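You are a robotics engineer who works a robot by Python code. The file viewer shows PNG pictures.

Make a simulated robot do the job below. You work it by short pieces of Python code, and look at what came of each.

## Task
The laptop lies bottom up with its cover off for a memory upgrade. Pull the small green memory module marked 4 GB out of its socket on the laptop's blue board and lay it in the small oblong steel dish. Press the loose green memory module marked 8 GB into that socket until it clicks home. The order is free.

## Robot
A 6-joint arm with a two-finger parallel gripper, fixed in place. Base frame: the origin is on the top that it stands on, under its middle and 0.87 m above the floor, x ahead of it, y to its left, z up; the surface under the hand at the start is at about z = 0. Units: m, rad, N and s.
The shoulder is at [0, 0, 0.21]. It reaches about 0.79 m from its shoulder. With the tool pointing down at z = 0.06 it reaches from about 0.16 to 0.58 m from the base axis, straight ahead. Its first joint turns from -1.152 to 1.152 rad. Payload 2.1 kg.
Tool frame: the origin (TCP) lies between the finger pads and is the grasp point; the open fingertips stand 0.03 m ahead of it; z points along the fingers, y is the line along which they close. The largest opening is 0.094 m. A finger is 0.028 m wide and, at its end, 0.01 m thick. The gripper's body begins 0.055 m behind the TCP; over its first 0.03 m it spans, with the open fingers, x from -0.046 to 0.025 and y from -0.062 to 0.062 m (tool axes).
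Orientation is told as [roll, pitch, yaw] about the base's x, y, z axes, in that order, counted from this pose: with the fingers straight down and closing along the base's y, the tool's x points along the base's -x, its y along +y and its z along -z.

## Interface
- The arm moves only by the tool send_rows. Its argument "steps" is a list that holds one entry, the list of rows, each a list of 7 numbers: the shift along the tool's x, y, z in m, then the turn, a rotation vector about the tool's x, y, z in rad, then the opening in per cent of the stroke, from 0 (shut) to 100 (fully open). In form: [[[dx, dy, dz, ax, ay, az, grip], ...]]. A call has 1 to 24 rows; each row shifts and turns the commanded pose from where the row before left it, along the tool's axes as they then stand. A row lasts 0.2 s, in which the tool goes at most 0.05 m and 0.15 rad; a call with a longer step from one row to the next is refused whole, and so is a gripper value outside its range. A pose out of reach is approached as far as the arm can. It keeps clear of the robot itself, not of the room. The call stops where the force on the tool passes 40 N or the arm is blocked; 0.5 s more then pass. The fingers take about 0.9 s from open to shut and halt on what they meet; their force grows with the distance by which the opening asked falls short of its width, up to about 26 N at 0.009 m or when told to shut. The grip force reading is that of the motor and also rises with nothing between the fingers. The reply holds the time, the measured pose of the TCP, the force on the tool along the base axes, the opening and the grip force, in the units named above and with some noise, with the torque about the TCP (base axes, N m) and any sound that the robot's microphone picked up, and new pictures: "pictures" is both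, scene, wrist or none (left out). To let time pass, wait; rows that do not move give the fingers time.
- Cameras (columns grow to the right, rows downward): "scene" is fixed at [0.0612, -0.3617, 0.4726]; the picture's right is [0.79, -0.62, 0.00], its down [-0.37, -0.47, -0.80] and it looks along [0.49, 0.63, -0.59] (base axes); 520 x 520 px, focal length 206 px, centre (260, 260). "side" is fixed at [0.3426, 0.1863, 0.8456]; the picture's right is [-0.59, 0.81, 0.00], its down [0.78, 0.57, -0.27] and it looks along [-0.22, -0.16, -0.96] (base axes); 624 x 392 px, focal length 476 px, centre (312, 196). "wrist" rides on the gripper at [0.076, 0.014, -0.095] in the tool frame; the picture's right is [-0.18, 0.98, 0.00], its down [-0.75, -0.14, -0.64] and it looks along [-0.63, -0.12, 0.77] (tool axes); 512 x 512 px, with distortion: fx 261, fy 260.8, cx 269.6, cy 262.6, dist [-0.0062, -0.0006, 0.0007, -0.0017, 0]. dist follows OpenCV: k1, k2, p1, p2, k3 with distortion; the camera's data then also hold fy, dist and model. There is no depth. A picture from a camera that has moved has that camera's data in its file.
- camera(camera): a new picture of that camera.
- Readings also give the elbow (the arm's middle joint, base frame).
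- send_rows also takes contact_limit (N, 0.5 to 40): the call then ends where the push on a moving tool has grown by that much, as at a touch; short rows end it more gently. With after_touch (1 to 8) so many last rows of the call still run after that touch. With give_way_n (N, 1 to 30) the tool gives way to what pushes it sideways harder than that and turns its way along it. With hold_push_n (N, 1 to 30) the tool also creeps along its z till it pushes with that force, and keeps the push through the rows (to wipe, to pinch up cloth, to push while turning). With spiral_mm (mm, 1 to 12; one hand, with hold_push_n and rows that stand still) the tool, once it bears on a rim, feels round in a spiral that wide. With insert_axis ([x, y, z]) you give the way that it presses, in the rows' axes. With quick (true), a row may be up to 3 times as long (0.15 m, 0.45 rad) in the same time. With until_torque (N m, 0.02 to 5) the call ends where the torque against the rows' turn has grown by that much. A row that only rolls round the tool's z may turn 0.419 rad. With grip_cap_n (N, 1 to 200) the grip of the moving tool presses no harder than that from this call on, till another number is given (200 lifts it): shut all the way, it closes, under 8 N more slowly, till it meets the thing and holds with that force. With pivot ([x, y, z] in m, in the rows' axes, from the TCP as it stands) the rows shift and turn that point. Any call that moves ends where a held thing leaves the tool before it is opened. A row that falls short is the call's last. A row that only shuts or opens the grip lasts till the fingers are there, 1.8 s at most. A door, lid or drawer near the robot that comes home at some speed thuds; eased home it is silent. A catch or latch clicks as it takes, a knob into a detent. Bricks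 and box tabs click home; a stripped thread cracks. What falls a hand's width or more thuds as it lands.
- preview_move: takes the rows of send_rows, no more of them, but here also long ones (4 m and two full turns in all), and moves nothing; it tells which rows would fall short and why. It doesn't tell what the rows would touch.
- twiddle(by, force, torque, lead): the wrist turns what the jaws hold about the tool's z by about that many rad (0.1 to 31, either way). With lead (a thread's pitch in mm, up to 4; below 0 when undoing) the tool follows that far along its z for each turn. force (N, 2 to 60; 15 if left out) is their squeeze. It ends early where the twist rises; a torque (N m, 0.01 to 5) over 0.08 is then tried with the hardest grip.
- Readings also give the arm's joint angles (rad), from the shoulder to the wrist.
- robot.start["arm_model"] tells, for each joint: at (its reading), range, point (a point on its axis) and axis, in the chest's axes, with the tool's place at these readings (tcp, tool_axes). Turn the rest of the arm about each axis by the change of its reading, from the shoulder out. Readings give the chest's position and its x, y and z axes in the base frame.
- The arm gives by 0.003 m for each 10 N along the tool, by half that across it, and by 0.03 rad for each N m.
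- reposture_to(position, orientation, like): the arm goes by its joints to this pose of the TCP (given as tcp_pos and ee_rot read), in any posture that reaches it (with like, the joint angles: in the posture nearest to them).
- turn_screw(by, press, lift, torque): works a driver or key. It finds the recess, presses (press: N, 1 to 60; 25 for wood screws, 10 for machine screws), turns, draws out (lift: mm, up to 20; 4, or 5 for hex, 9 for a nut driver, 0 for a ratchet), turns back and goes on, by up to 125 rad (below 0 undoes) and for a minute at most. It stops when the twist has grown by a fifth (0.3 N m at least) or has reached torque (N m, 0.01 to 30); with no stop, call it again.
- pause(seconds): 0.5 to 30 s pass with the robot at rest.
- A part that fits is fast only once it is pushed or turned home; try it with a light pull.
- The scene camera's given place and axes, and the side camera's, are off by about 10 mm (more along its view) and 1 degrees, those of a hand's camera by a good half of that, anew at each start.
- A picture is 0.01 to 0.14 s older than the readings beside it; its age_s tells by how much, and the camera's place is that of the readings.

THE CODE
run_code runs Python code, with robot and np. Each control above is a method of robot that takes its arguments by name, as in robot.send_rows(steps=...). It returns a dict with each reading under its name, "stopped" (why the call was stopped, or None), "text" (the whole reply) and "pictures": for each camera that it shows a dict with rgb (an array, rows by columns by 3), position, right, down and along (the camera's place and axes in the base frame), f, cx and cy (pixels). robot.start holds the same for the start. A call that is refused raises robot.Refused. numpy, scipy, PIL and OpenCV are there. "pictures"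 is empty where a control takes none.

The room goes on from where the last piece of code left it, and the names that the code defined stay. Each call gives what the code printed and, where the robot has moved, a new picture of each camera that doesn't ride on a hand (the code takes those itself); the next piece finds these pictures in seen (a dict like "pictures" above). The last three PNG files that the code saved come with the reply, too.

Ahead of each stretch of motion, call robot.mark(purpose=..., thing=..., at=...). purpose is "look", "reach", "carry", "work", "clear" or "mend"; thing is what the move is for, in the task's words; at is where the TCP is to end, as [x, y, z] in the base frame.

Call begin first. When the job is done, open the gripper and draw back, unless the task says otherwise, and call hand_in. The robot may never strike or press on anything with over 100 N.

Request:
begin()

```text
The code runs in /workdir/runs/start0.
t: 0.0
tcp_pos: [0.358, -0.0862, 0.2749]
ee_rot: [0.0, -0.002, -0.001]
force: [0.0, 0.9, -0.2]
wrist_torque: [-0.03, 0.02, 0.01]
grip_width: 0.0941
grasp_force: 0.0
joint angles: [0.232, 0.077, 0.0, 1.527, 0.0, 1.571, -0.234]
elbow: [0.0212, -0.0028, 0.4593]
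chest position: [0.0003, -0.0005, 0.2105]
chest axes: [[1.0, 0.0, 0.0], [0.0, 1.0, 0.0], [0.0, 0.0, 1.0]]
at 0 s; pictures: scene, side
```

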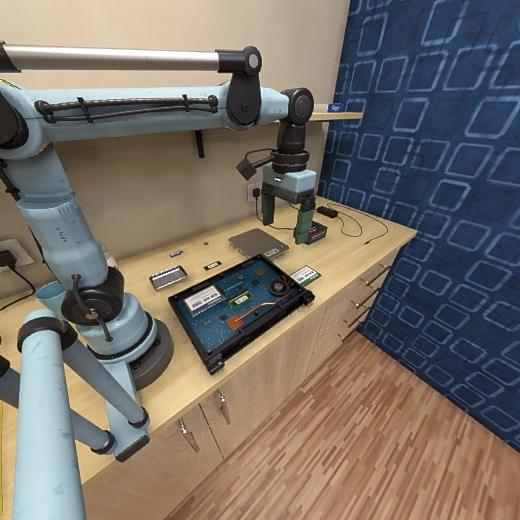

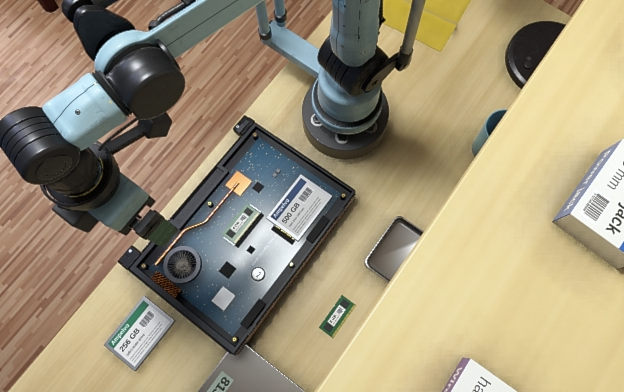

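```python
from PIL import Image
import cv2
print(robot.start.keys())
print(robot.start['arm_model'])
P={}
for c in ['scene','side','wrist']:
    r=robot.camera(camera=c)
    p=r['pictures'][c]; P[c]=p
    print(c,{k:v for k,v in p.items() if k!='rgb'})
def crop(p,box,s,name):
    im=Image.fromarray(p['rgb']).crop(box); im=im.resize((im.width*s,im.height*s),Image.BICUBIC); im.save(name)
crop(P['side'],(190,160,440,360),4,'a.png')
crop(P['scene'],(140,210,340,380),5,'b.png')
crop(P['wrist'],(0,0,512,512),2,'c.png')
```

```text
dict_keys(['stopped', 'text', 't', 'tcp_pos', 'ee_rot', 'force', 'wrist_torque', 'grip_width', 'grasp_force', 'joint angles', 'elbow', 'chest position', 'chest axes', 'pictures', 'arm_model'])
{'at': [0.23283, 0.07697, 0.0, 1.52664, 0.00035, 1.56992, -0.23318], 'range': [[-1.11701, 1.11701], [-0.90757, 1.46608], [0.0, 0.0], [0.48869, 2.9147], [-2.86234, 2.86234], [-2.00713, 2.00713], [-3.00197, 3.00197]], 'point': [[0.0, 0.0, -0.11], [0.0, 0.0, 0.0], [0.0056, -0.0013, 0.0748], [0.0187, -0.0044, 0.2493], [0.2617, -0.0621, 0.2603], [0.359, -0.0851, 0.2603], [0.3591, -0.0851, 0.1993]], 'axis': [[0.0, 0.0, -1.0], [0.0, 0.0, 0.0], [0.0, 0.0, 0.0], [0.0, 0.0, 0.0], [0.973, -0.2307, 0.0], [0.2307, 0.973, 0.0003], [0.0009, 0.0002, -1.0]], 'slides': [False, False, False, False, False, False, False], 'tcp': [0.3592, -0.0851, 0.0643], 'tool_axes': [[-1.0, -0.0003, -0.0009], [-0.0003, 1.0, 0.0002], [0.0009, 0.0002, -1.0]]}
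scene {'position': array([ 0.0612, -0.3617,  0.4726]), 'right': array([ 0.7882, -0.6155,  0.    ]), 'down': array([-0.366 , -0.4686, -0.804 ]), 'along': array([ 0.4949,  0.6337, -0.5946]), 'f': 206.3, 'cx': 260.0, 'cy': 260.0, 'age_s': 0.053}
side {'position': array([0.3426, 0.1863, 0.8456]), 'right': array([-0.5897,  0.8076,  0.    ]), 'down': array([ 0.7779,  0.5681, -0.2687]), 'along': array([-0.217 , -0.1585, -0.9632]), 'f': 476.4, 'cx': 312.0, 'cy': 196.0, 'age_s': 0.048}
wrist {'position': array([ 0.2837, -0.0693,  0.3699]), 'right': array([1.844e-01, 9.829e-01, 9.000e-04]), 'down': array([ 0.7527, -0.1418,  0.6429]), 'along': array([ 0.632 , -0.1178, -0.766 ]), 'f': 261.0, 'cx': 269.6, 'cy': 262.6, 'fy': 260.8, 'dist': array([-0.0062, -0.0006,  0.0007, -0.0017,  0.    ]), 'model': 'radial', 'age_s': 0.035}
at 0 s; pictures: a.png, b.png, c.png
```

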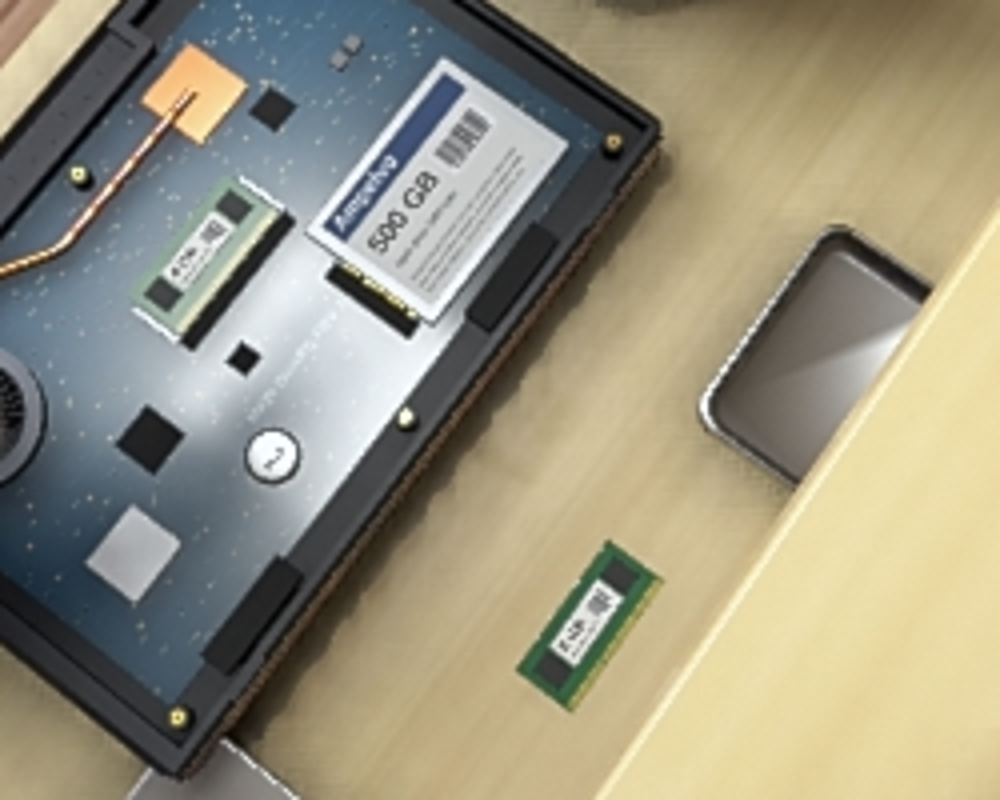

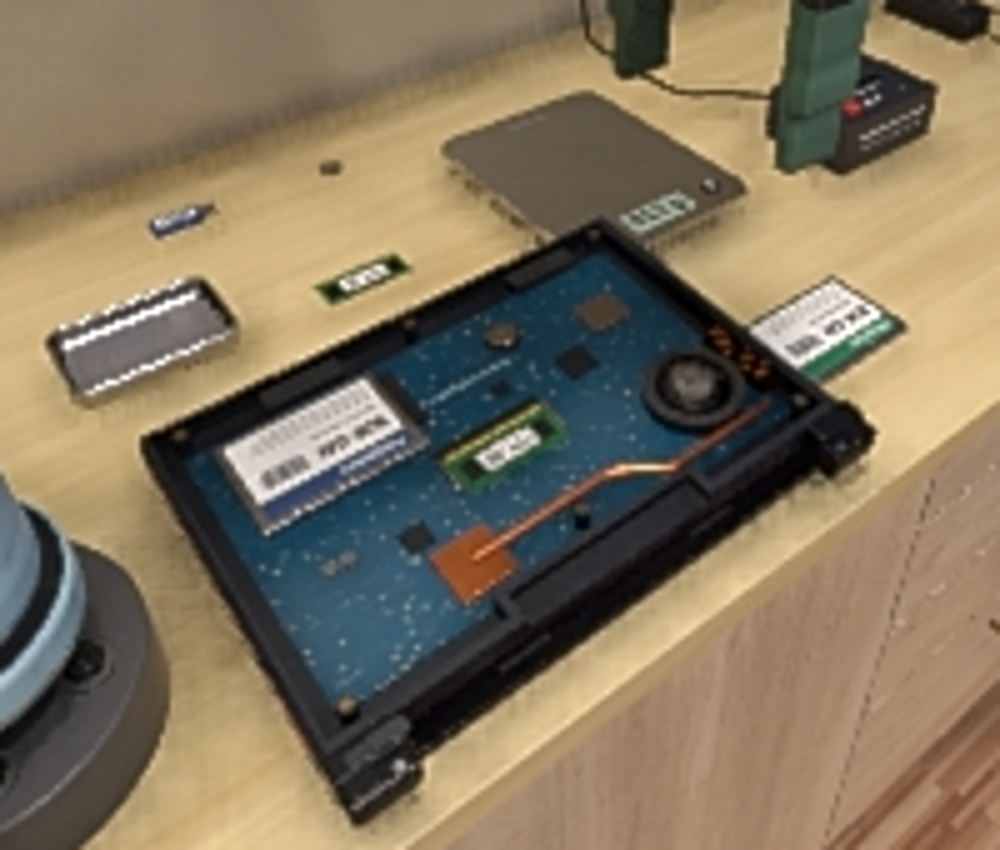

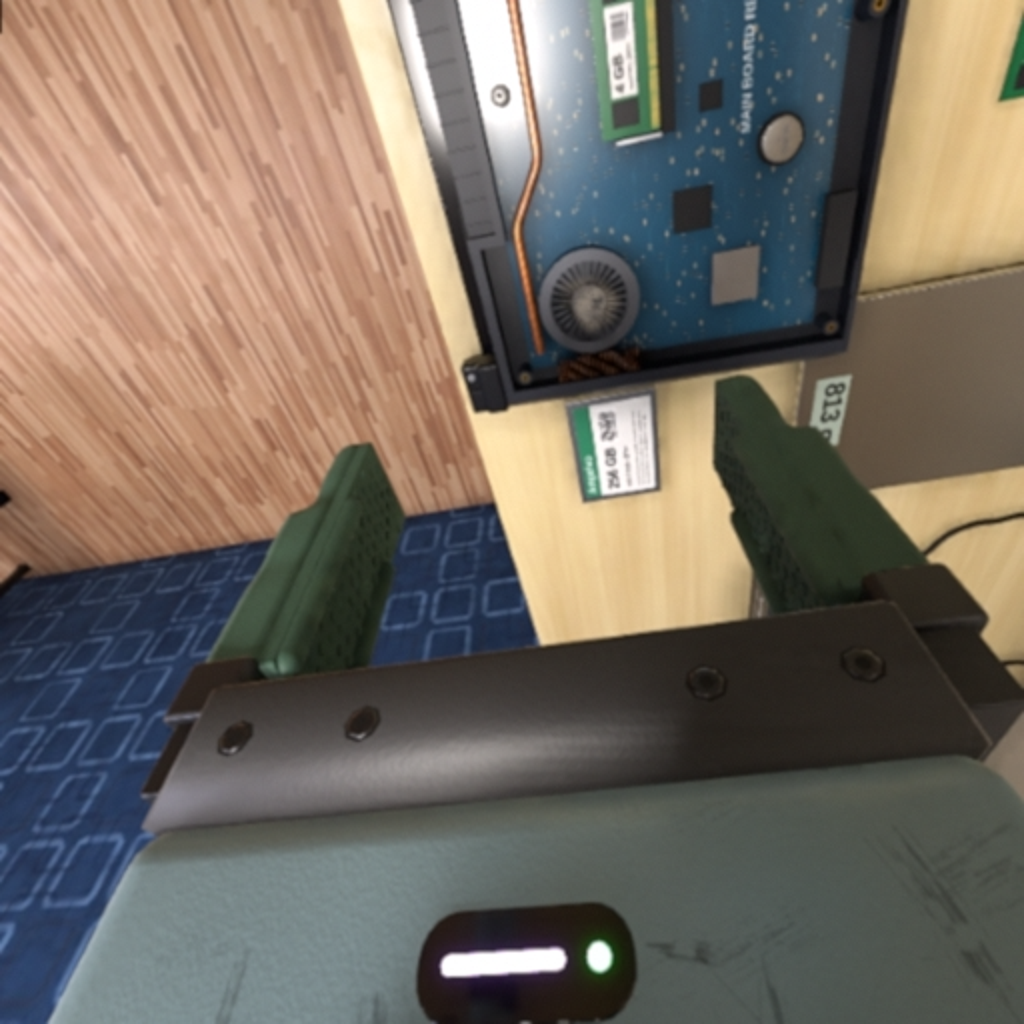

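```python
from scipy.spatial.transform import Rotation as Rot
def ray(p,u,v):
    if 'dist' in p:
        K=np.array([[p['f'],0,p['cx']],[0,p['fy'],p['cy']],[0,0,1]])
        x,y=cv2.undistortPoints(np.array([[[u,v]]],float),K,np.array(p['dist']))[0,0]
    else:
        x,y=(u-p['cx'])/p['f'],(v-p['cy'])/p['f']
    d=p['along']+x*p['right']+y*p['down']; return d/np.linalg.norm(d)
def onz(p,u,v,z):
    d=ray(p,u,v); return p['position']+d*(z-p['position'][2])/d[2]
def tri(obs):
    A=np.zeros((3,3));b=np.zeros(3)
    for p,u,v in obs:
        d=ray(p,u,v);M=np.eye(3)-np.outer(d,d);A+=M;b+=M@p['position']
    X=np.linalg.solve(A,b)
    return X,[float(np.linalg.norm(np.cross(X-p['position'],ray(p,u,v)))) for p,u,v in obs]
def proj(p,X):
    X=np.atleast_2d(X)-p['position']
    c=np.stack([X@p['right'],X@p['down'],X@p['along']],1)
    K=np.array([[p['f'],0,p['cx']],[0,p.get('fy',p['f']),p['cy']],[0,0,1]])
    return cv2.projectPoints(c,np.zeros(3),np.zeros(3),K,np.array(p.get('dist',np.zeros(5)),float))[0][:,0]
def avg(c,n=8):
    ps=[robot.camera(camera=c)['pictures'][c] for i in range(n)]
    p=dict(ps[0]); p['rgb']=np.clip(np.mean([q['rgb'].astype(float) for q in ps],0)+.5,0,255).astype(np.uint8)
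    for k in ['position','right','down','along']: p[k]=np.mean([q[k] for q in ps],0)
    return p
np.set_printoptions(precision=4,suppress=True)
S0=avg('side');C0=avg('scene');W0=avg('wrist')
crop(S0,(215,195,275,255),16,'a.png')
crop(C0,(220,280,265,315),22,'b.png')
crop(W0,(270,0,370,90),10,'c.png')
sd=lambda u,v:(S0,190+u/4,160+v/4)
sc=lambda u,v:(C0,140+u/5,210+v/5)
wr=lambda u,v:(W0,u/2,v/2)
print('coin',tri([sd(273,456),sc(502,334),wr(782,138)]))
print('chip',tri([sd(242,358),sc(501,389),wr(711,95)]))
print('chip2',tri([sd(151,438),sc(576,361),wr(692,208)]))
print('chip3',tri([sd(133,553),sc(601,311),wr(735,275)]))
print('label4',tri([sd(198,250),sc(508,449),wr(622,50)]))
print('label8',tri([sd(588,623),sc(364,278)]))
print('screw',tri([sd(178,717),sc(594,234),wr(831,328)]))
print('ssd',tri([(S0,146,297),sc(833,277)]))
print(robot.camera(camera='side')['text'])
```

```text
coin (array([0.3218, 0.0591, 0.0389]), [0.0029113899849079446, 0.008921885424037016, 0.008977034469383633])
chip (array([0.2968, 0.0226, 0.035 ]), [0.0024498196684479166, 0.008905828078617789, 0.008511426024318067])
chip2 (array([0.3456, 0.0128, 0.0375]), [0.003298897436016479, 0.008647117409378862, 0.008317268709650202])
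chip3 (array([0.3857, 0.0376, 0.0403]), [0.004280929291409996, 0.009512160169601469, 0.008418617395759073])
label4 (array([ 0.2718, -0.0211,  0.038 ]), [0.0018152001566249865, 0.008020382021846642, 0.007783985326796027])
label8 (array([0.2953, 0.2101, 0.0079]), [0.00511290514561271, 0.005112905145612742])
screw (array([0.4244, 0.0948, 0.0512]), [0.004125795934679433, 0.0100133566754787, 0.009056761739551781])
ssd (array([ 0.4639, -0.0576,  0.0892]), [0.009840365695624149, 0.009840365695624163])
taken
at 0 s; pictures: a.png, b.png, c.png
```

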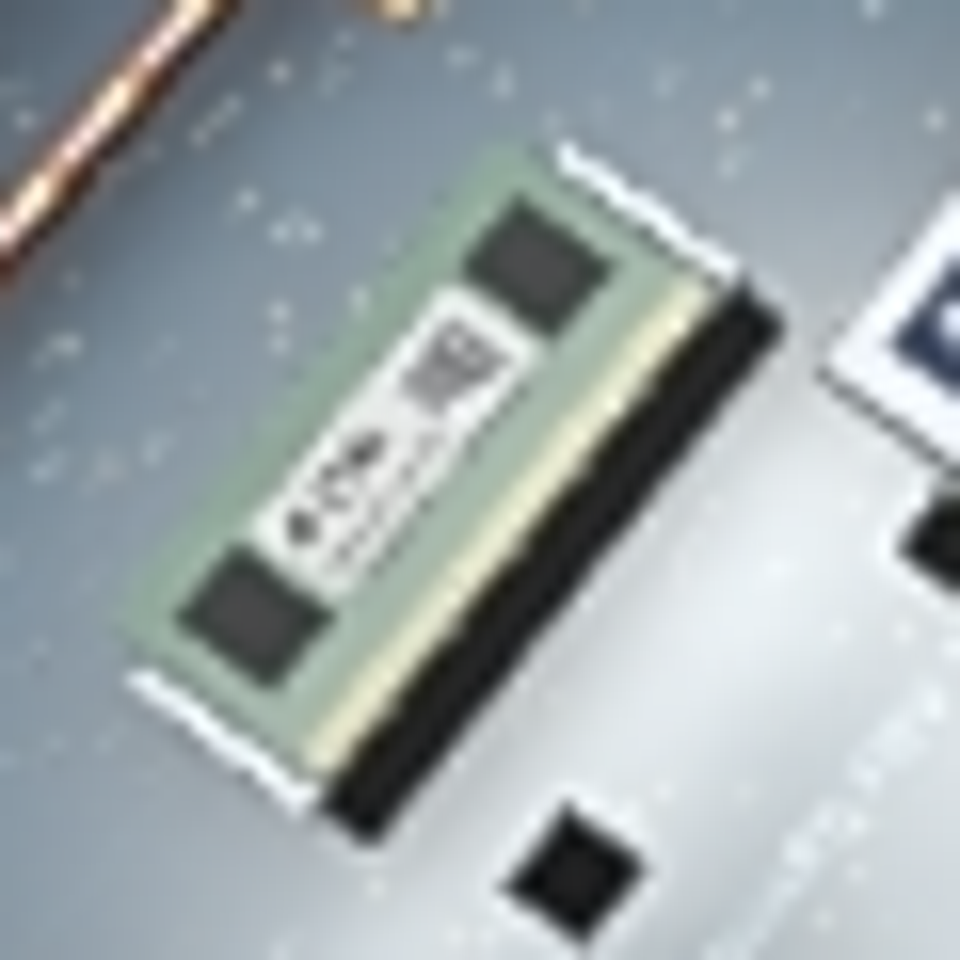

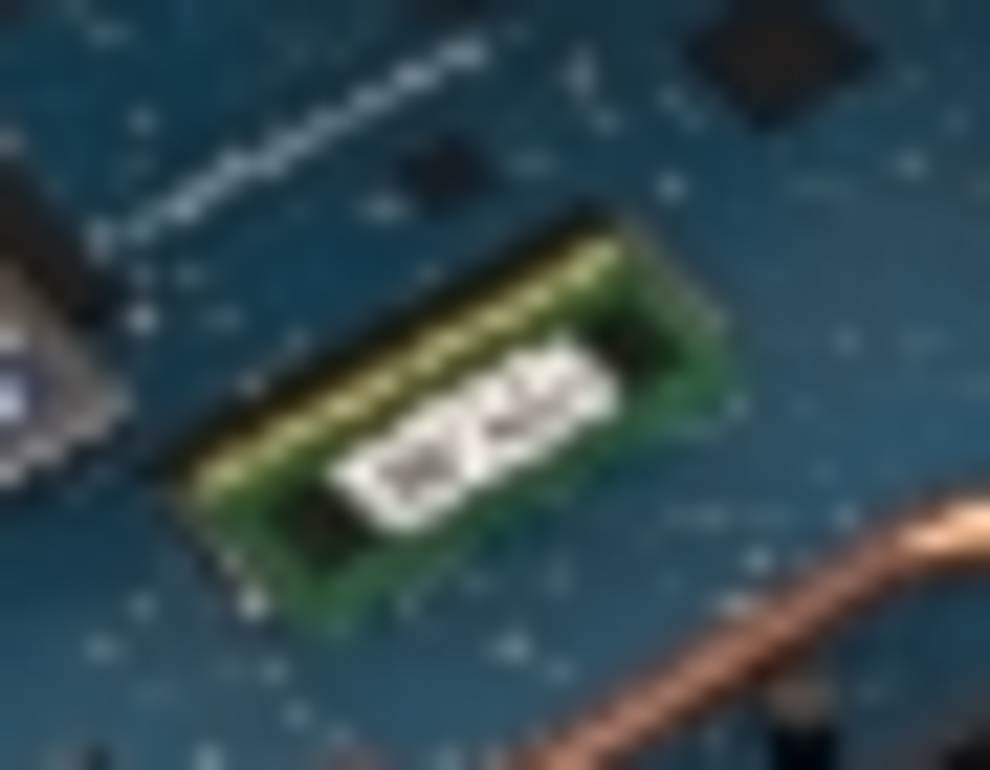

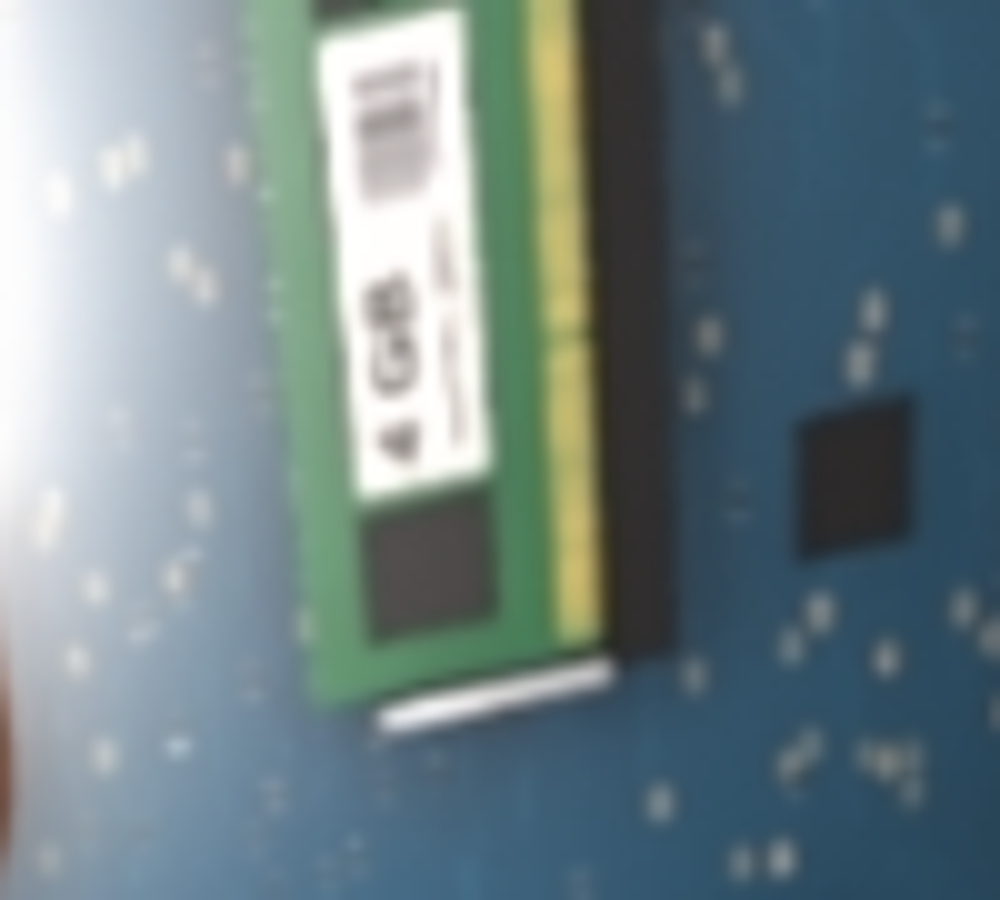

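```python
s2=lambda u,v:(S0,215+u/16-.5,195+v/16-.5)
for n,(u,v) in dict(c1=(505,135),c2=(725,285),c3=(320,785),c4=(110,622),b1=(790,325),b2=(372,850)).items():
    print(n,onz(*s2(u,v),0.03))
for n,(u,v) in dict(c1=(610,540),c2=(664,580),c3=(571,712),c4=(516,669),d1=(835,222),d2=(695,412)).items():
    print(n,onz(*sd(u,v),0.0))
for n,(u,v) in dict(d1=(45,340),d2=(200,272),d3=(243,330),d4=(82,408),m1=(315,287),m2=(396,253),m3=(412,269),m4=(330,305)).items():
    print(n,onz(*sc(u,v),0.02 if n[0]=='d' else 0))
w2=lambda u,v:(W0,270+u/10-.5,v/10-.5)
for n,(u,v) in dict(c4=(315,712),c3=(603,642),e=(578,0),b2=(678,648),be=(655,0)).items():
    print(n,onz(*w2(u,v),0.03))
crop(S0,(310,285,370,345),16,'a.png')
crop(C0,(140,250,230,300),12,'b.png')
```

```text
c1 [ 0.238  -0.0347  0.03  ]
c2 [ 0.2371 -0.0045  0.03  ]
c3 [ 0.3068 -0.0058  0.03  ]
c4 [ 0.3063 -0.0354  0.03  ]
b1 [0.2365 0.004  0.03  ]
b2 [0.3091 0.0032 0.03  ]
c1 [0.2653 0.1956 0.    ]
c2 [0.2655 0.2243 0.    ]
c3 [0.3338 0.2236 0.    ]
c4 [0.3333 0.1944 0.    ]
d1 [0.0887 0.1966 0.    ]
d2 [0.1976 0.194  0.    ]
d1 [0.0877 0.2674 0.02  ]
d2 [0.1954 0.2763 0.02  ]
d3 [0.1947 0.1966 0.02  ]
d4 [0.0883 0.1875 0.02  ]
m1 [0.2613 0.2349 0.    ]
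m2 [0.3288 0.2353 0.    ]
m3 [0.3284 0.21   0.    ]
m4 [ 0.2607  0.209  -0.    ]
c4 [ 0.3104 -0.04    0.03  ]
c3 [ 0.3099 -0.0099  0.03  ]
e [ 0.2613 -0.01    0.03  ]
b2 [ 0.3118 -0.0022  0.03  ]
be [ 0.2625 -0.003   0.03  ]
at 0 s; pictures: a.png, b.png
```

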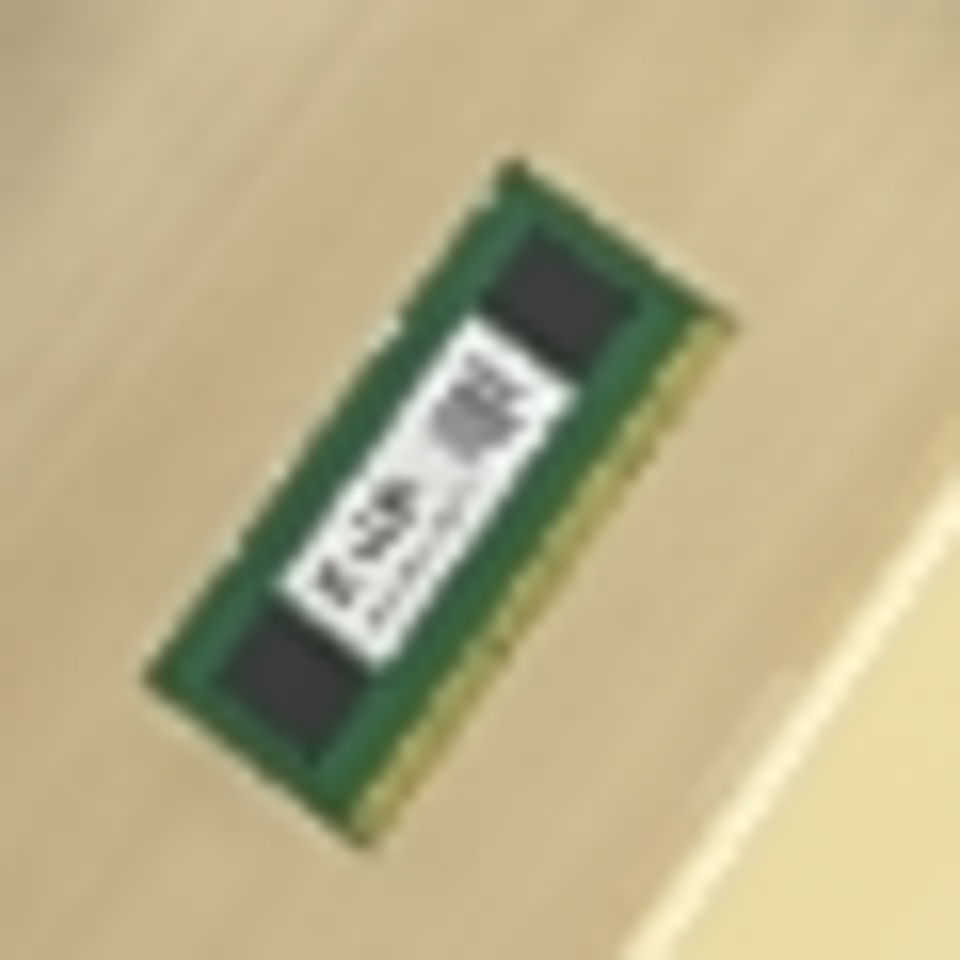

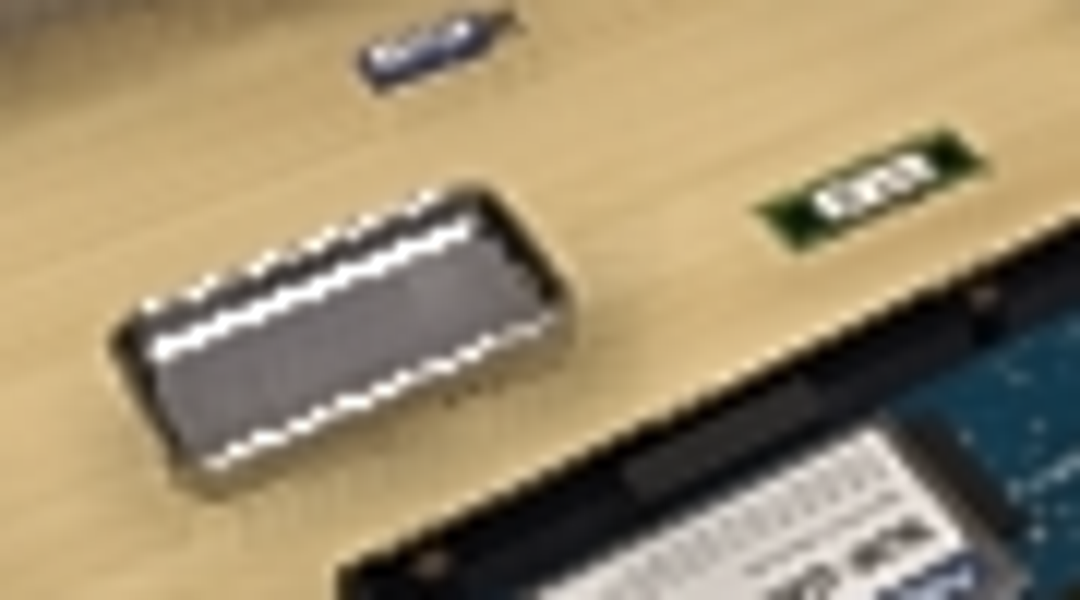

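```python
# shelf edge estimate
n=np.cross(ray(S0,318,391),ray(S0,612,0))
for uv in [(362,117),(312,119),(362,113)]:
    d=ray(C0,*uv); t=n@(S0['position']-C0['position'])/(n@d); print('shelf',C0['position']+t*d)
R0=np.diag([-1.,1,-1])
def Rof(e): return Rot.from_euler('xyz',e).as_matrix()@R0
cmd={'p':np.array(robot.start['tcp_pos'],float),'R':Rof(robot.start['ee_rot']),'g':100.}
log=[]
def show(r):
    log.append(r)
    print({k:r[k] for k in ['t','tcp_pos','ee_rot','force','wrist_torque','grip_width','grasp_force','stopped'] if k in r})
    for l in r['text'].split('\n'):
        if not l.split(':')[0] in ['t','tcp_pos','ee_rot','force','wrist_torque','grip_width','grasp_force','elbow','chest position','chest axes']: print('  ',l)
def rows_for(poses):
    p,R=cmd['p'].copy(),cmd['R'].copy(); rows=[]
    for q,Q,g in poses:
        rows.append([*map(float,R.T@(q-p)),*map(float,Rot.from_matrix(R.T@Q).as_rotvec()),float(g)]); p,R=q,Q
    return rows
def path(to,e=None,g=None,n=8,via=(),ease=True):
    # Bezier curve from the commanded pose
    pts=[cmd['p']]+[np.array(v,float) for v in via]+[np.array(to,float)]
    R1=cmd['R'] if e is None else Rof(e); g1=cmd['g'] if g is None else g
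    rv=Rot.from_matrix(cmd['R'].T@R1).as_rotvec(); out=[]
    for i in range(1,n+1):
        s=i/n
        if ease: s=0.4*s+0.6*(3*s*s-2*s**3)
        q=[x.copy() for x in pts]
        while len(q)>1: q=[a*(1-s)+b*s for a,b in zip(q,q[1:])]
        out.append((q[0],cmd['R']@Rot.from_rotvec(rv*s).as_matrix(),cmd['g']+(g1-cmd['g'])*s))
    return out
def run(poses,**kw):
    r=robot.send_rows(steps=[rows_for(poses)],**kw)
    cmd['p'],cmd['R'],cmd['g']=poses[-1][0].copy(),poses[-1][1].copy(),poses[-1][2]
    if r['stopped']:
        cmd['p']=np.array(r['tcp_pos'],float)
    show(r); return r
views=[(W0,robot.start)]
robot.mark(purpose='reach',thing='4 GB memory module',at=[0.275,-0.024,0.06])
r=run(path([0.280,-0.028,0.16],e=[0,0,0],n=7,via=[[0.30,-0.043,0.235]]))
W1=avg('wrist');views.append((W1,r))
crop(W1,(0,0,512,512),2,'a.png')
u,v=proj(W1,[0.275,-0.024,0.03])[0].astype(int)
crop(W1,(u-60,max(v-60,0),u+60,v+60),8,'b.png');print(u,v)
```

```text
shelf [1.0142 0.186  0.4414]
shelf [0.7255 0.2006 0.4409]
shelf [1.0059 0.1853 0.4547]
{'t': 2.1, 'tcp_pos': [0.2818, -0.0264, 0.1589], 'ee_rot': [0.0, -0.002, -0.001], 'force': [-0.3, -0.5, 0.1], 'wrist_torque': [0.02, -0.01, 0.01], 'grip_width': 0.0941, 'grasp_force': 0.0, 'stopped': None}
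   joint angles: [0.096, -0.187, 0.0, 1.986, 0.0, 1.569, -0.096]
   joints allow a turn about the tool's z of: [2.967, -2.793]
270 153
at 2 s; pictures: scene, side, a.png, b.png
```

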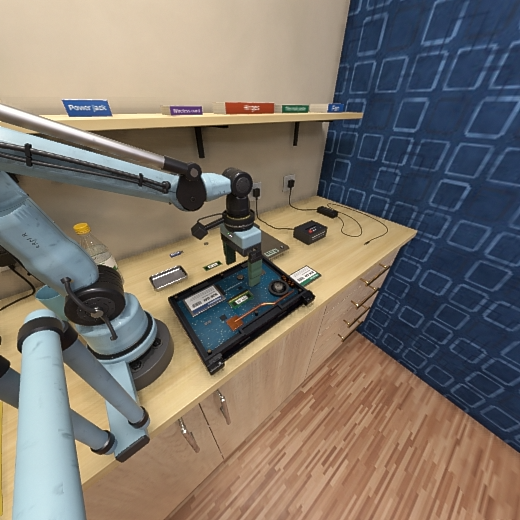

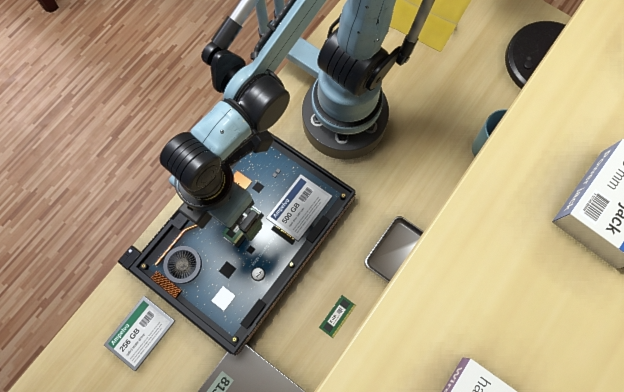

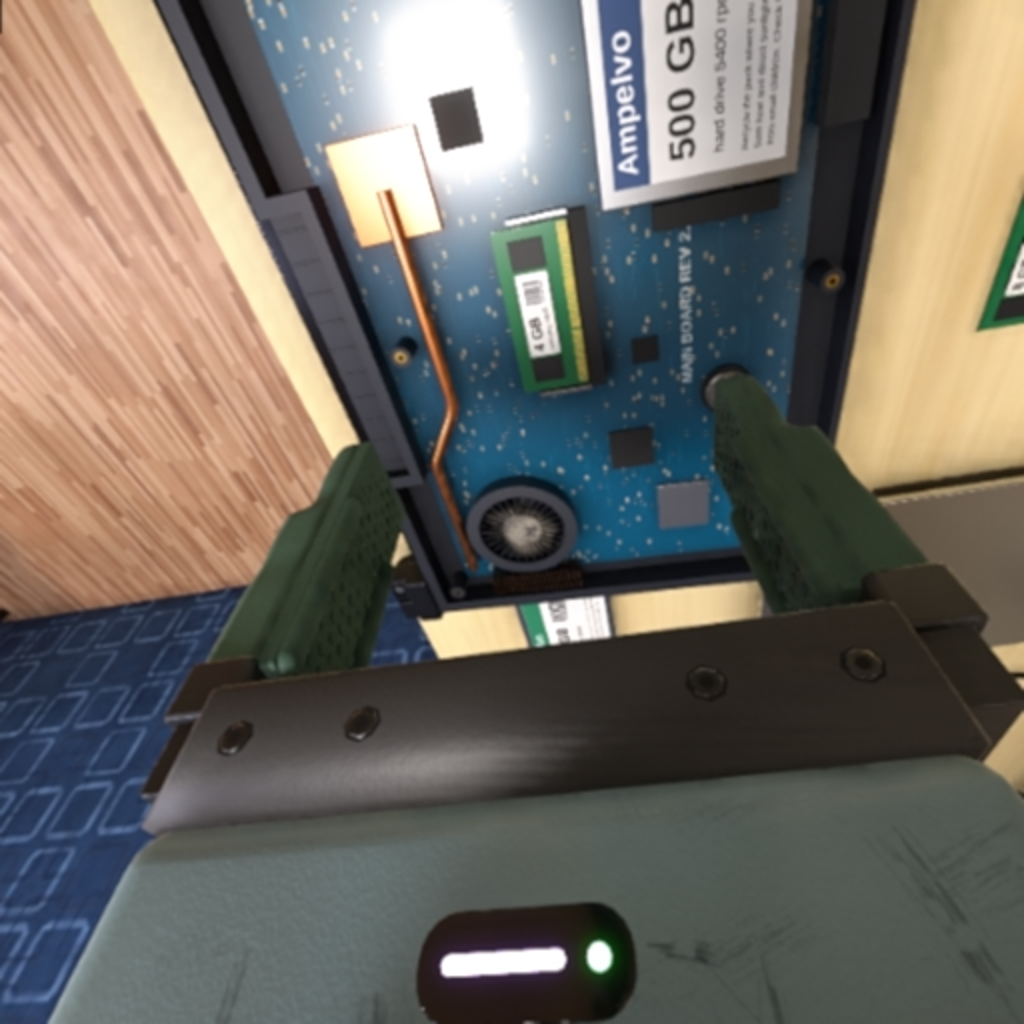

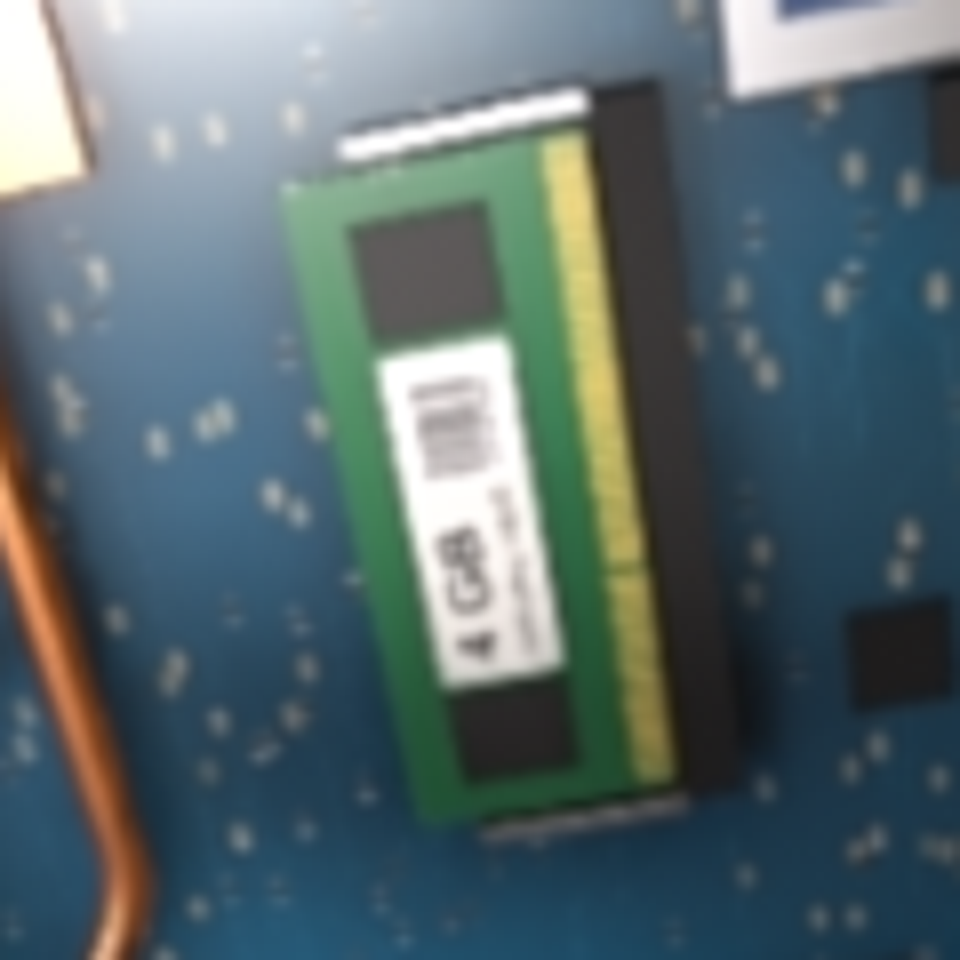

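```python
for i in range(3):
    q=robot.camera(camera='wrist'); print(q.keys(),q['pictures']['wrist']['position'],q['pictures']['wrist']['along'])
print(W0['position'],W1['position'],W1['position']-W0['position'])
def ortho(p,z,x0,x1,y0,y1,res):
    xs=np.arange(x0,x1,res);ys=np.arange(y0,y1,res)
    X,Y=np.meshgrid(xs,ys,indexing='ij')
    uv=proj(p,np.stack([X.ravel(),Y.ravel(),np.full(X.size,z)],1)).reshape(*X.shape,2).astype(np.float32)
    return cv2.remap(p['rgb'],uv[...,0],uv[...,1],cv2.INTER_CUBIC)
box=(0.22,0.42,-0.09,0.09);res=0.00025;zz=0.028
o0=ortho(W0,zz,*box,res);o1=ortho(W1,zz,*box,res)
Image.fromarray(np.hstack([o0,o1])).save('a.png')
def hp(im):
    g=im.astype(np.float32).mean(2); return cv2.GaussianBlur(g,(0,0),1.5)-cv2.GaussianBlur(g,(0,0),12)
def match(pa,pb,X,half=0.008,srch=0.008,res=0.00025):
    x,y,z=X;m=0.008
    a=hp(ortho(pa,z,x-half-m,x+half+m+1e-6,y-half-m,y+half+m+1e-6,res));k=int(round(m/res));a=a[k:-k,k:-k]
    h=half+srch+m
    b=hp(ortho(pb,z,x-h,x+h+1e-6,y-h,y+h+1e-6,res))[k:-k,k:-k]
    c=cv2.matchTemplate(b,a,cv2.TM_CCOEFF_NORMED);i,j=np.unravel_index(c.argmax(),c.shape)
    if not(0<i<c.shape[0]-1 and 0<j<c.shape[1]-1): return None
    di=.5*(c[i-1,j]-c[i+1,j])/(c[i-1,j]-2*c[i,j]+c[i+1,j]);dj=.5*(c[i,j-1]-c[i,j+1])/(c[i,j-1]-2*c[i,j]+c[i,j+1])
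    Xb=[x+(i+di)*res-srch,y+(j+dj)*res-srch,z]
    return proj(pa,X)[0],proj(pb,Xb)[0],c[i,j]
for n,(u,v) in dict(txt=(475,600),bar=(450,430),chipm=(515,740),specks=(190,430),sp2=(285,510),sp3=(250,730),chip=(900,650),sp4=(900,790),clip=(590,815),sp5=(760,570)).items():
    X=onz(W1,210+u/8-.5,93+v/8-.5,zz); m=match(W1,W0,X,half=0.006)
    if m: print(n,tri([(W1,*m[0]),(W0,*m[1])]),m[2])
```

```text
dict_keys(['stopped', 'text', 'taken', 'pictures']) [ 0.2064 -0.012   0.2549] [ 0.6317 -0.1177 -0.7662]
dict_keys(['stopped', 'text', 'taken', 'pictures']) [ 0.2064 -0.012   0.2549] [ 0.6317 -0.1177 -0.7662]
dict_keys(['stopped', 'text', 'taken', 'pictures']) [ 0.2064 -0.012   0.2549] [ 0.6317 -0.1177 -0.7662]
[ 0.2837 -0.0693  0.3699] [ 0.2064 -0.012   0.2549] [-0.0773  0.0573 -0.115 ]
txt (array([ 0.2854, -0.0281,  0.0317]), [0.0008598364226909656, 0.000859836422690996]) 0.9665581
bar (array([ 0.268 , -0.0274,  0.0315]), [0.0008283315052408519, 0.0008283315052408693]) 0.97241837
chipm (array([ 0.3016, -0.0265,  0.0318]), [0.0007242418559869749, 0.0007242418559869543]) 0.9778481
specks (array([ 0.2652, -0.0549,  0.0232]), [0.0008761237283912391, 0.0008761237283913146]) 0.9222833
sp2 (array([ 0.2747, -0.0469,  0.0242]), [0.0008746736822513254, 0.0008746736822513203]) 0.9739064
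sp3 (array([ 0.2982, -0.0569,  0.0238]), [0.0008569185475322042, 0.0008569185475321406]) 0.94109255
chip (array([0.301 , 0.0169, 0.0276]), [0.0007219523308817048, 0.0007219523308817188]) 0.95589966
sp4 (array([0.3178, 0.016 , 0.0272]), [0.0006792758868863349, 0.000679275886886365]) 0.9565028
clip (array([ 0.3134, -0.0224,  0.0264]), [0.003517019013512359, 0.003517019013512342]) 0.93185556
sp5 (array([0.2897, 0.0025, 0.0265]), [0.0008276984476793756, 0.0008276984476794289]) 0.90736085
at 2 s; pictures: a.png
```

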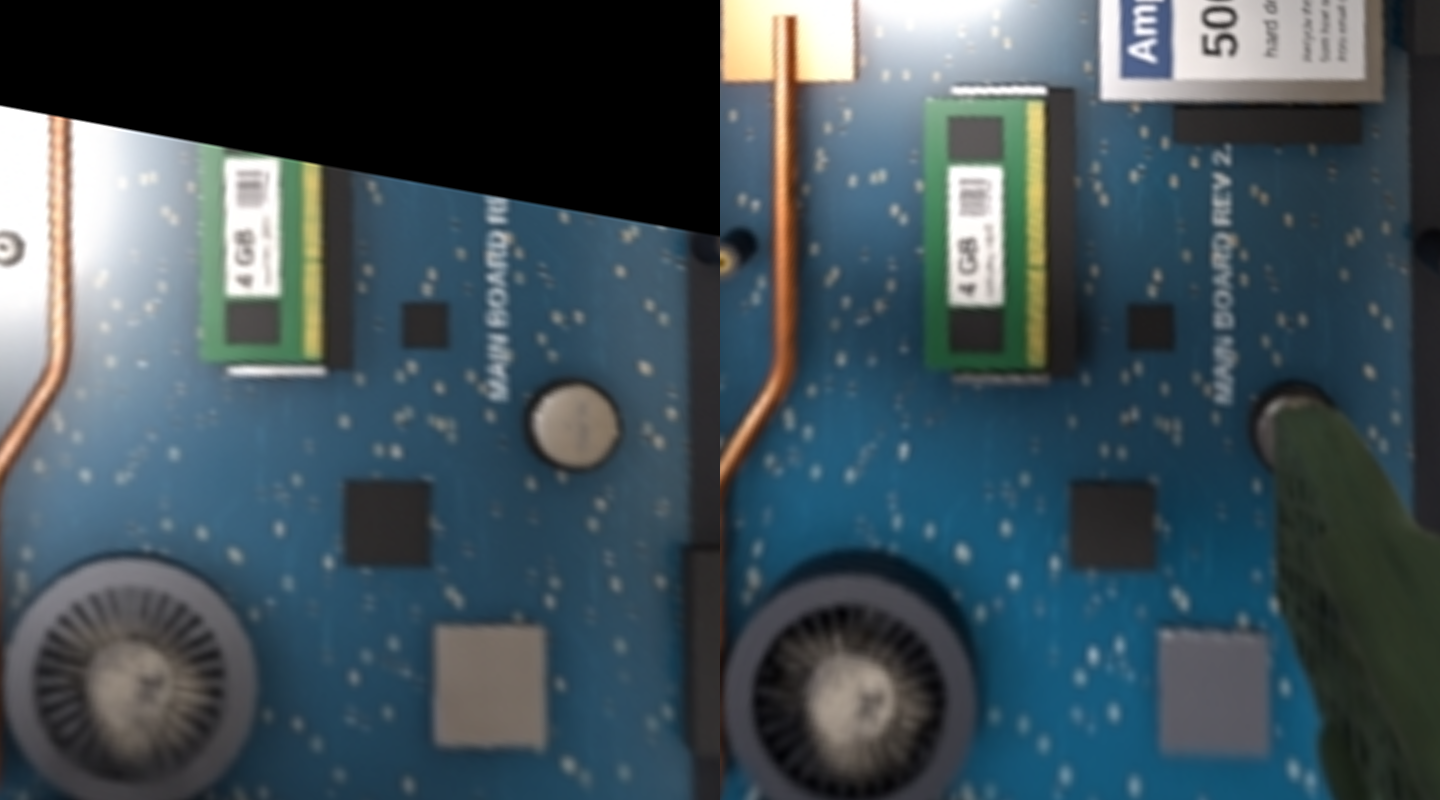

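```python
from scipy.optimize import least_squares
def adj(p,x):
    # x: rotation (camera axes), shift (camera axes)
    q=dict(p);M=np.stack([p['right'],p['down'],p['along']],1)
    U,_,Vt=np.linalg.svd(M);M=U@Vt
    q['position']=p['position']+M@np.array(x[3:6]);M2=M@Rot.from_rotvec(x[:3]).as_matrix()
    q['right'],q['down'],q['along']=M2.T; return q
def o2w(u,v): return [0.22+v*0.00025,-0.09+(u-720)*0.00025]
bp=[o2w(*a) for a in [(850,180),(880,240),(850,300),(870,350),(850,410),(910,420),(1000,440),(1110,370),(1120,430),(1180,410),(1170,260),(1220,280),(1225,340),(1225,390),(1280,320),(1320,300),(950,540),(1030,570),(1010,510),(880,490),(1200,530),(1200,580),(1070,630),(1100,670),(1050,740),(1110,740),(1110,270),(820,500)]]
M01=[]
for b in bp:
    m=match(W1,W0,[*b,0.026],half=0.006,srch=0.005)
    if m and m[2]>0.8: M01.append(m)
print(len(M01))
def res1(x):
    a=adj(W1,[*x[:3],0,0,0]);b=adj(W0,[*x[:3],0,0,0])
    return np.concatenate([proj(b,onz(a,*m[0],x[3]))[0]-m[1] for m in M01]+[x[:3]/0.01*0.1])
s=least_squares(res1,[0,0,0,0.026],loss='soft_l1',f_scale=0.2,x_scale=0.01,diff_step=None);print(s.x,np.std(s.fun))
print(np.sqrt(np.diag(np.linalg.inv(s.jac.T@s.jac)))*np.std(s.fun))
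mx=np.array([*s.x[:3],0,0,0]);zb=s.x[3]
box=(0.22,0.33,-0.07,0.03);res=0.00025
ims=[ortho(p,zb,*box,res) for p in [adj(W0,mx),adj(W1,mx),S0,C0]]
Image.fromarray(np.hstack(ims)).save('a.png')
crop(W1,(140,200,240,300),9,'b.png');crop(W1,(330,170,430,270),9,'c.png')
```

```text
25
[ 0.0074 -0.0571  0.0231  0.0225] 0.18876521381161285
[0.0014 0.0041 0.001  0.0003]
at 2 s; pictures: a.png, b.png, c.png
```

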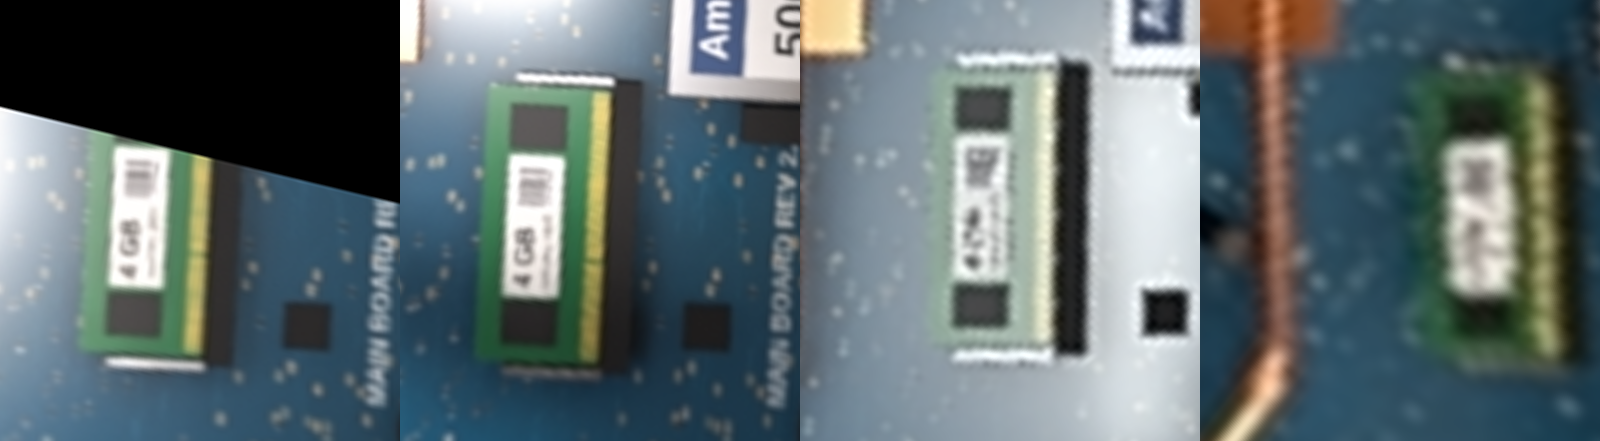

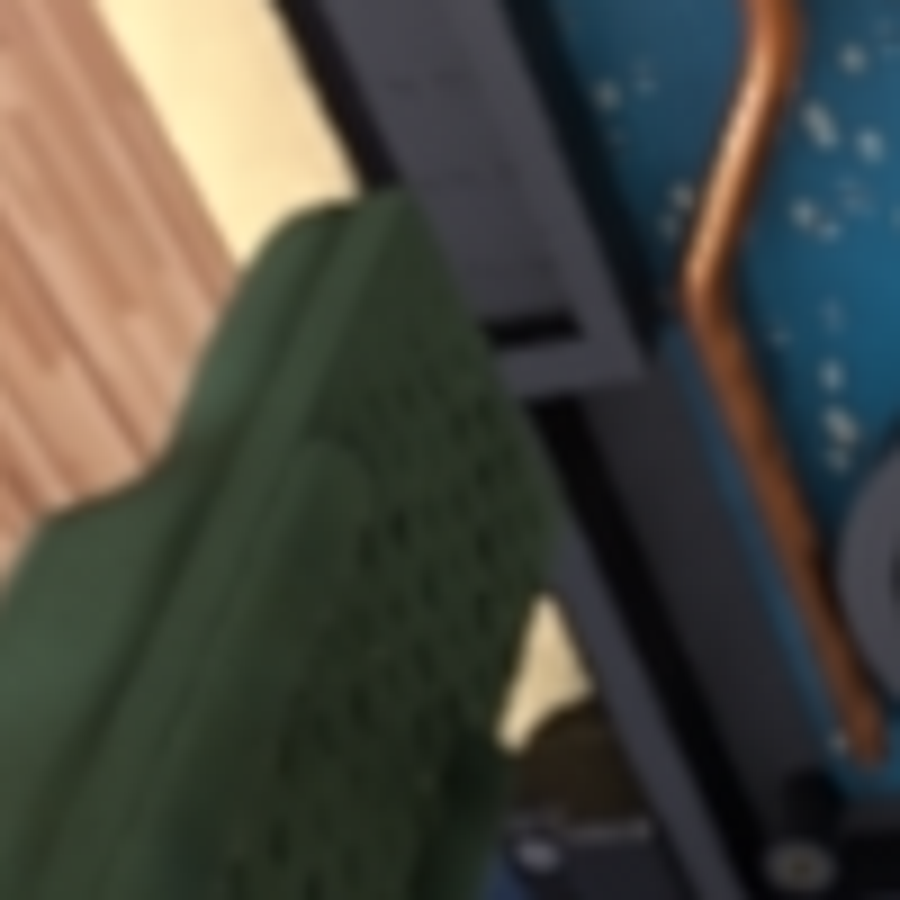

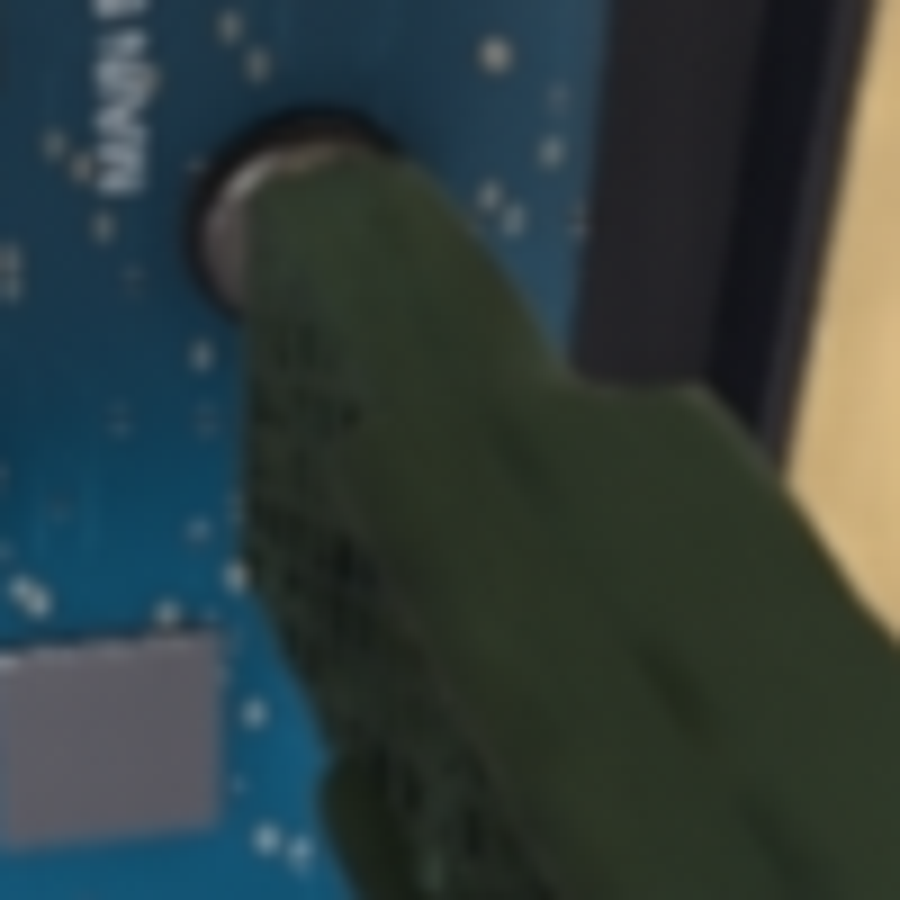

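```python
# camera in tool frame, from the reported data
for W,r in views:
    R=Rof(r['ee_rot']);print(R.T@(W['position']-np.array(r['tcp_pos'])),R.T@W['right'],R.T@W['down'],R.T@W['along'])
print(robot.start['pictures'].keys())
print(robot.camera(camera='wrist')['taken'])
R=R0
T=dict(W1);T['position']=np.array([0.076,0.014,-0.095])
for k in ['right','down','along']: T[k]=R.T@W1[k]
T=adj(T,np.zeros(6))
tips=np.array([[0.014,-0.047,0.03],[-0.014,-0.047,0.03],[0.014,0.047,0.03],[-0.014,0.047,0.03],[0.014,-0.057,0.03],[0.014,0.057,0.03]])
print(proj(T,tips))
obs=np.array([(140+402/9,200+186/9),(140+567/9,200+512/9),(330+243/9,170+180/9),(330+243/9,170+572/9)])-.5
print(obs)
for o in obs: print(onz(T,*o,0.03))
def gam(p,g=0.6):
    q=dict(p);q['rgb']=(255*(p['rgb']/255.)**g).astype(np.uint8);return q
crop(gam(W0),(90,210,220,350),7,'b.png');crop(gam(W0),(340,175,480,315),7,'c.png')
```

```text
[ 0.0741  0.0168 -0.0951] [-0.1834  0.9831 -0.0005] [-0.7541 -0.141  -0.6414] [-0.6306 -0.1172  0.7673]
[ 0.0752  0.0143 -0.0962] [-0.1822  0.9833  0.0004] [-0.7546 -0.1396 -0.6411] [-0.6303 -0.1171  0.7675]
dict_keys(['scene', 'wrist', 'side'])

[[180.2641 216.64  ]
 [198.5238 256.1313]
 [356.4921 186.7179]
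 [355.2224 232.5849]
 [163.0777 219.5832]
 [376.8734 183.2883]]
[[184.1667 220.1667]
 [202.5    256.3889]
 [356.5    189.5   ]
 [356.5    233.0556]]
[ 0.0115 -0.0458  0.03  ]
[-0.0146 -0.0447  0.03  ]
[0.0125 0.047  0.03  ]
[-0.0145  0.0477  0.03  ]
at 2 s; pictures: b.png, c.png
```

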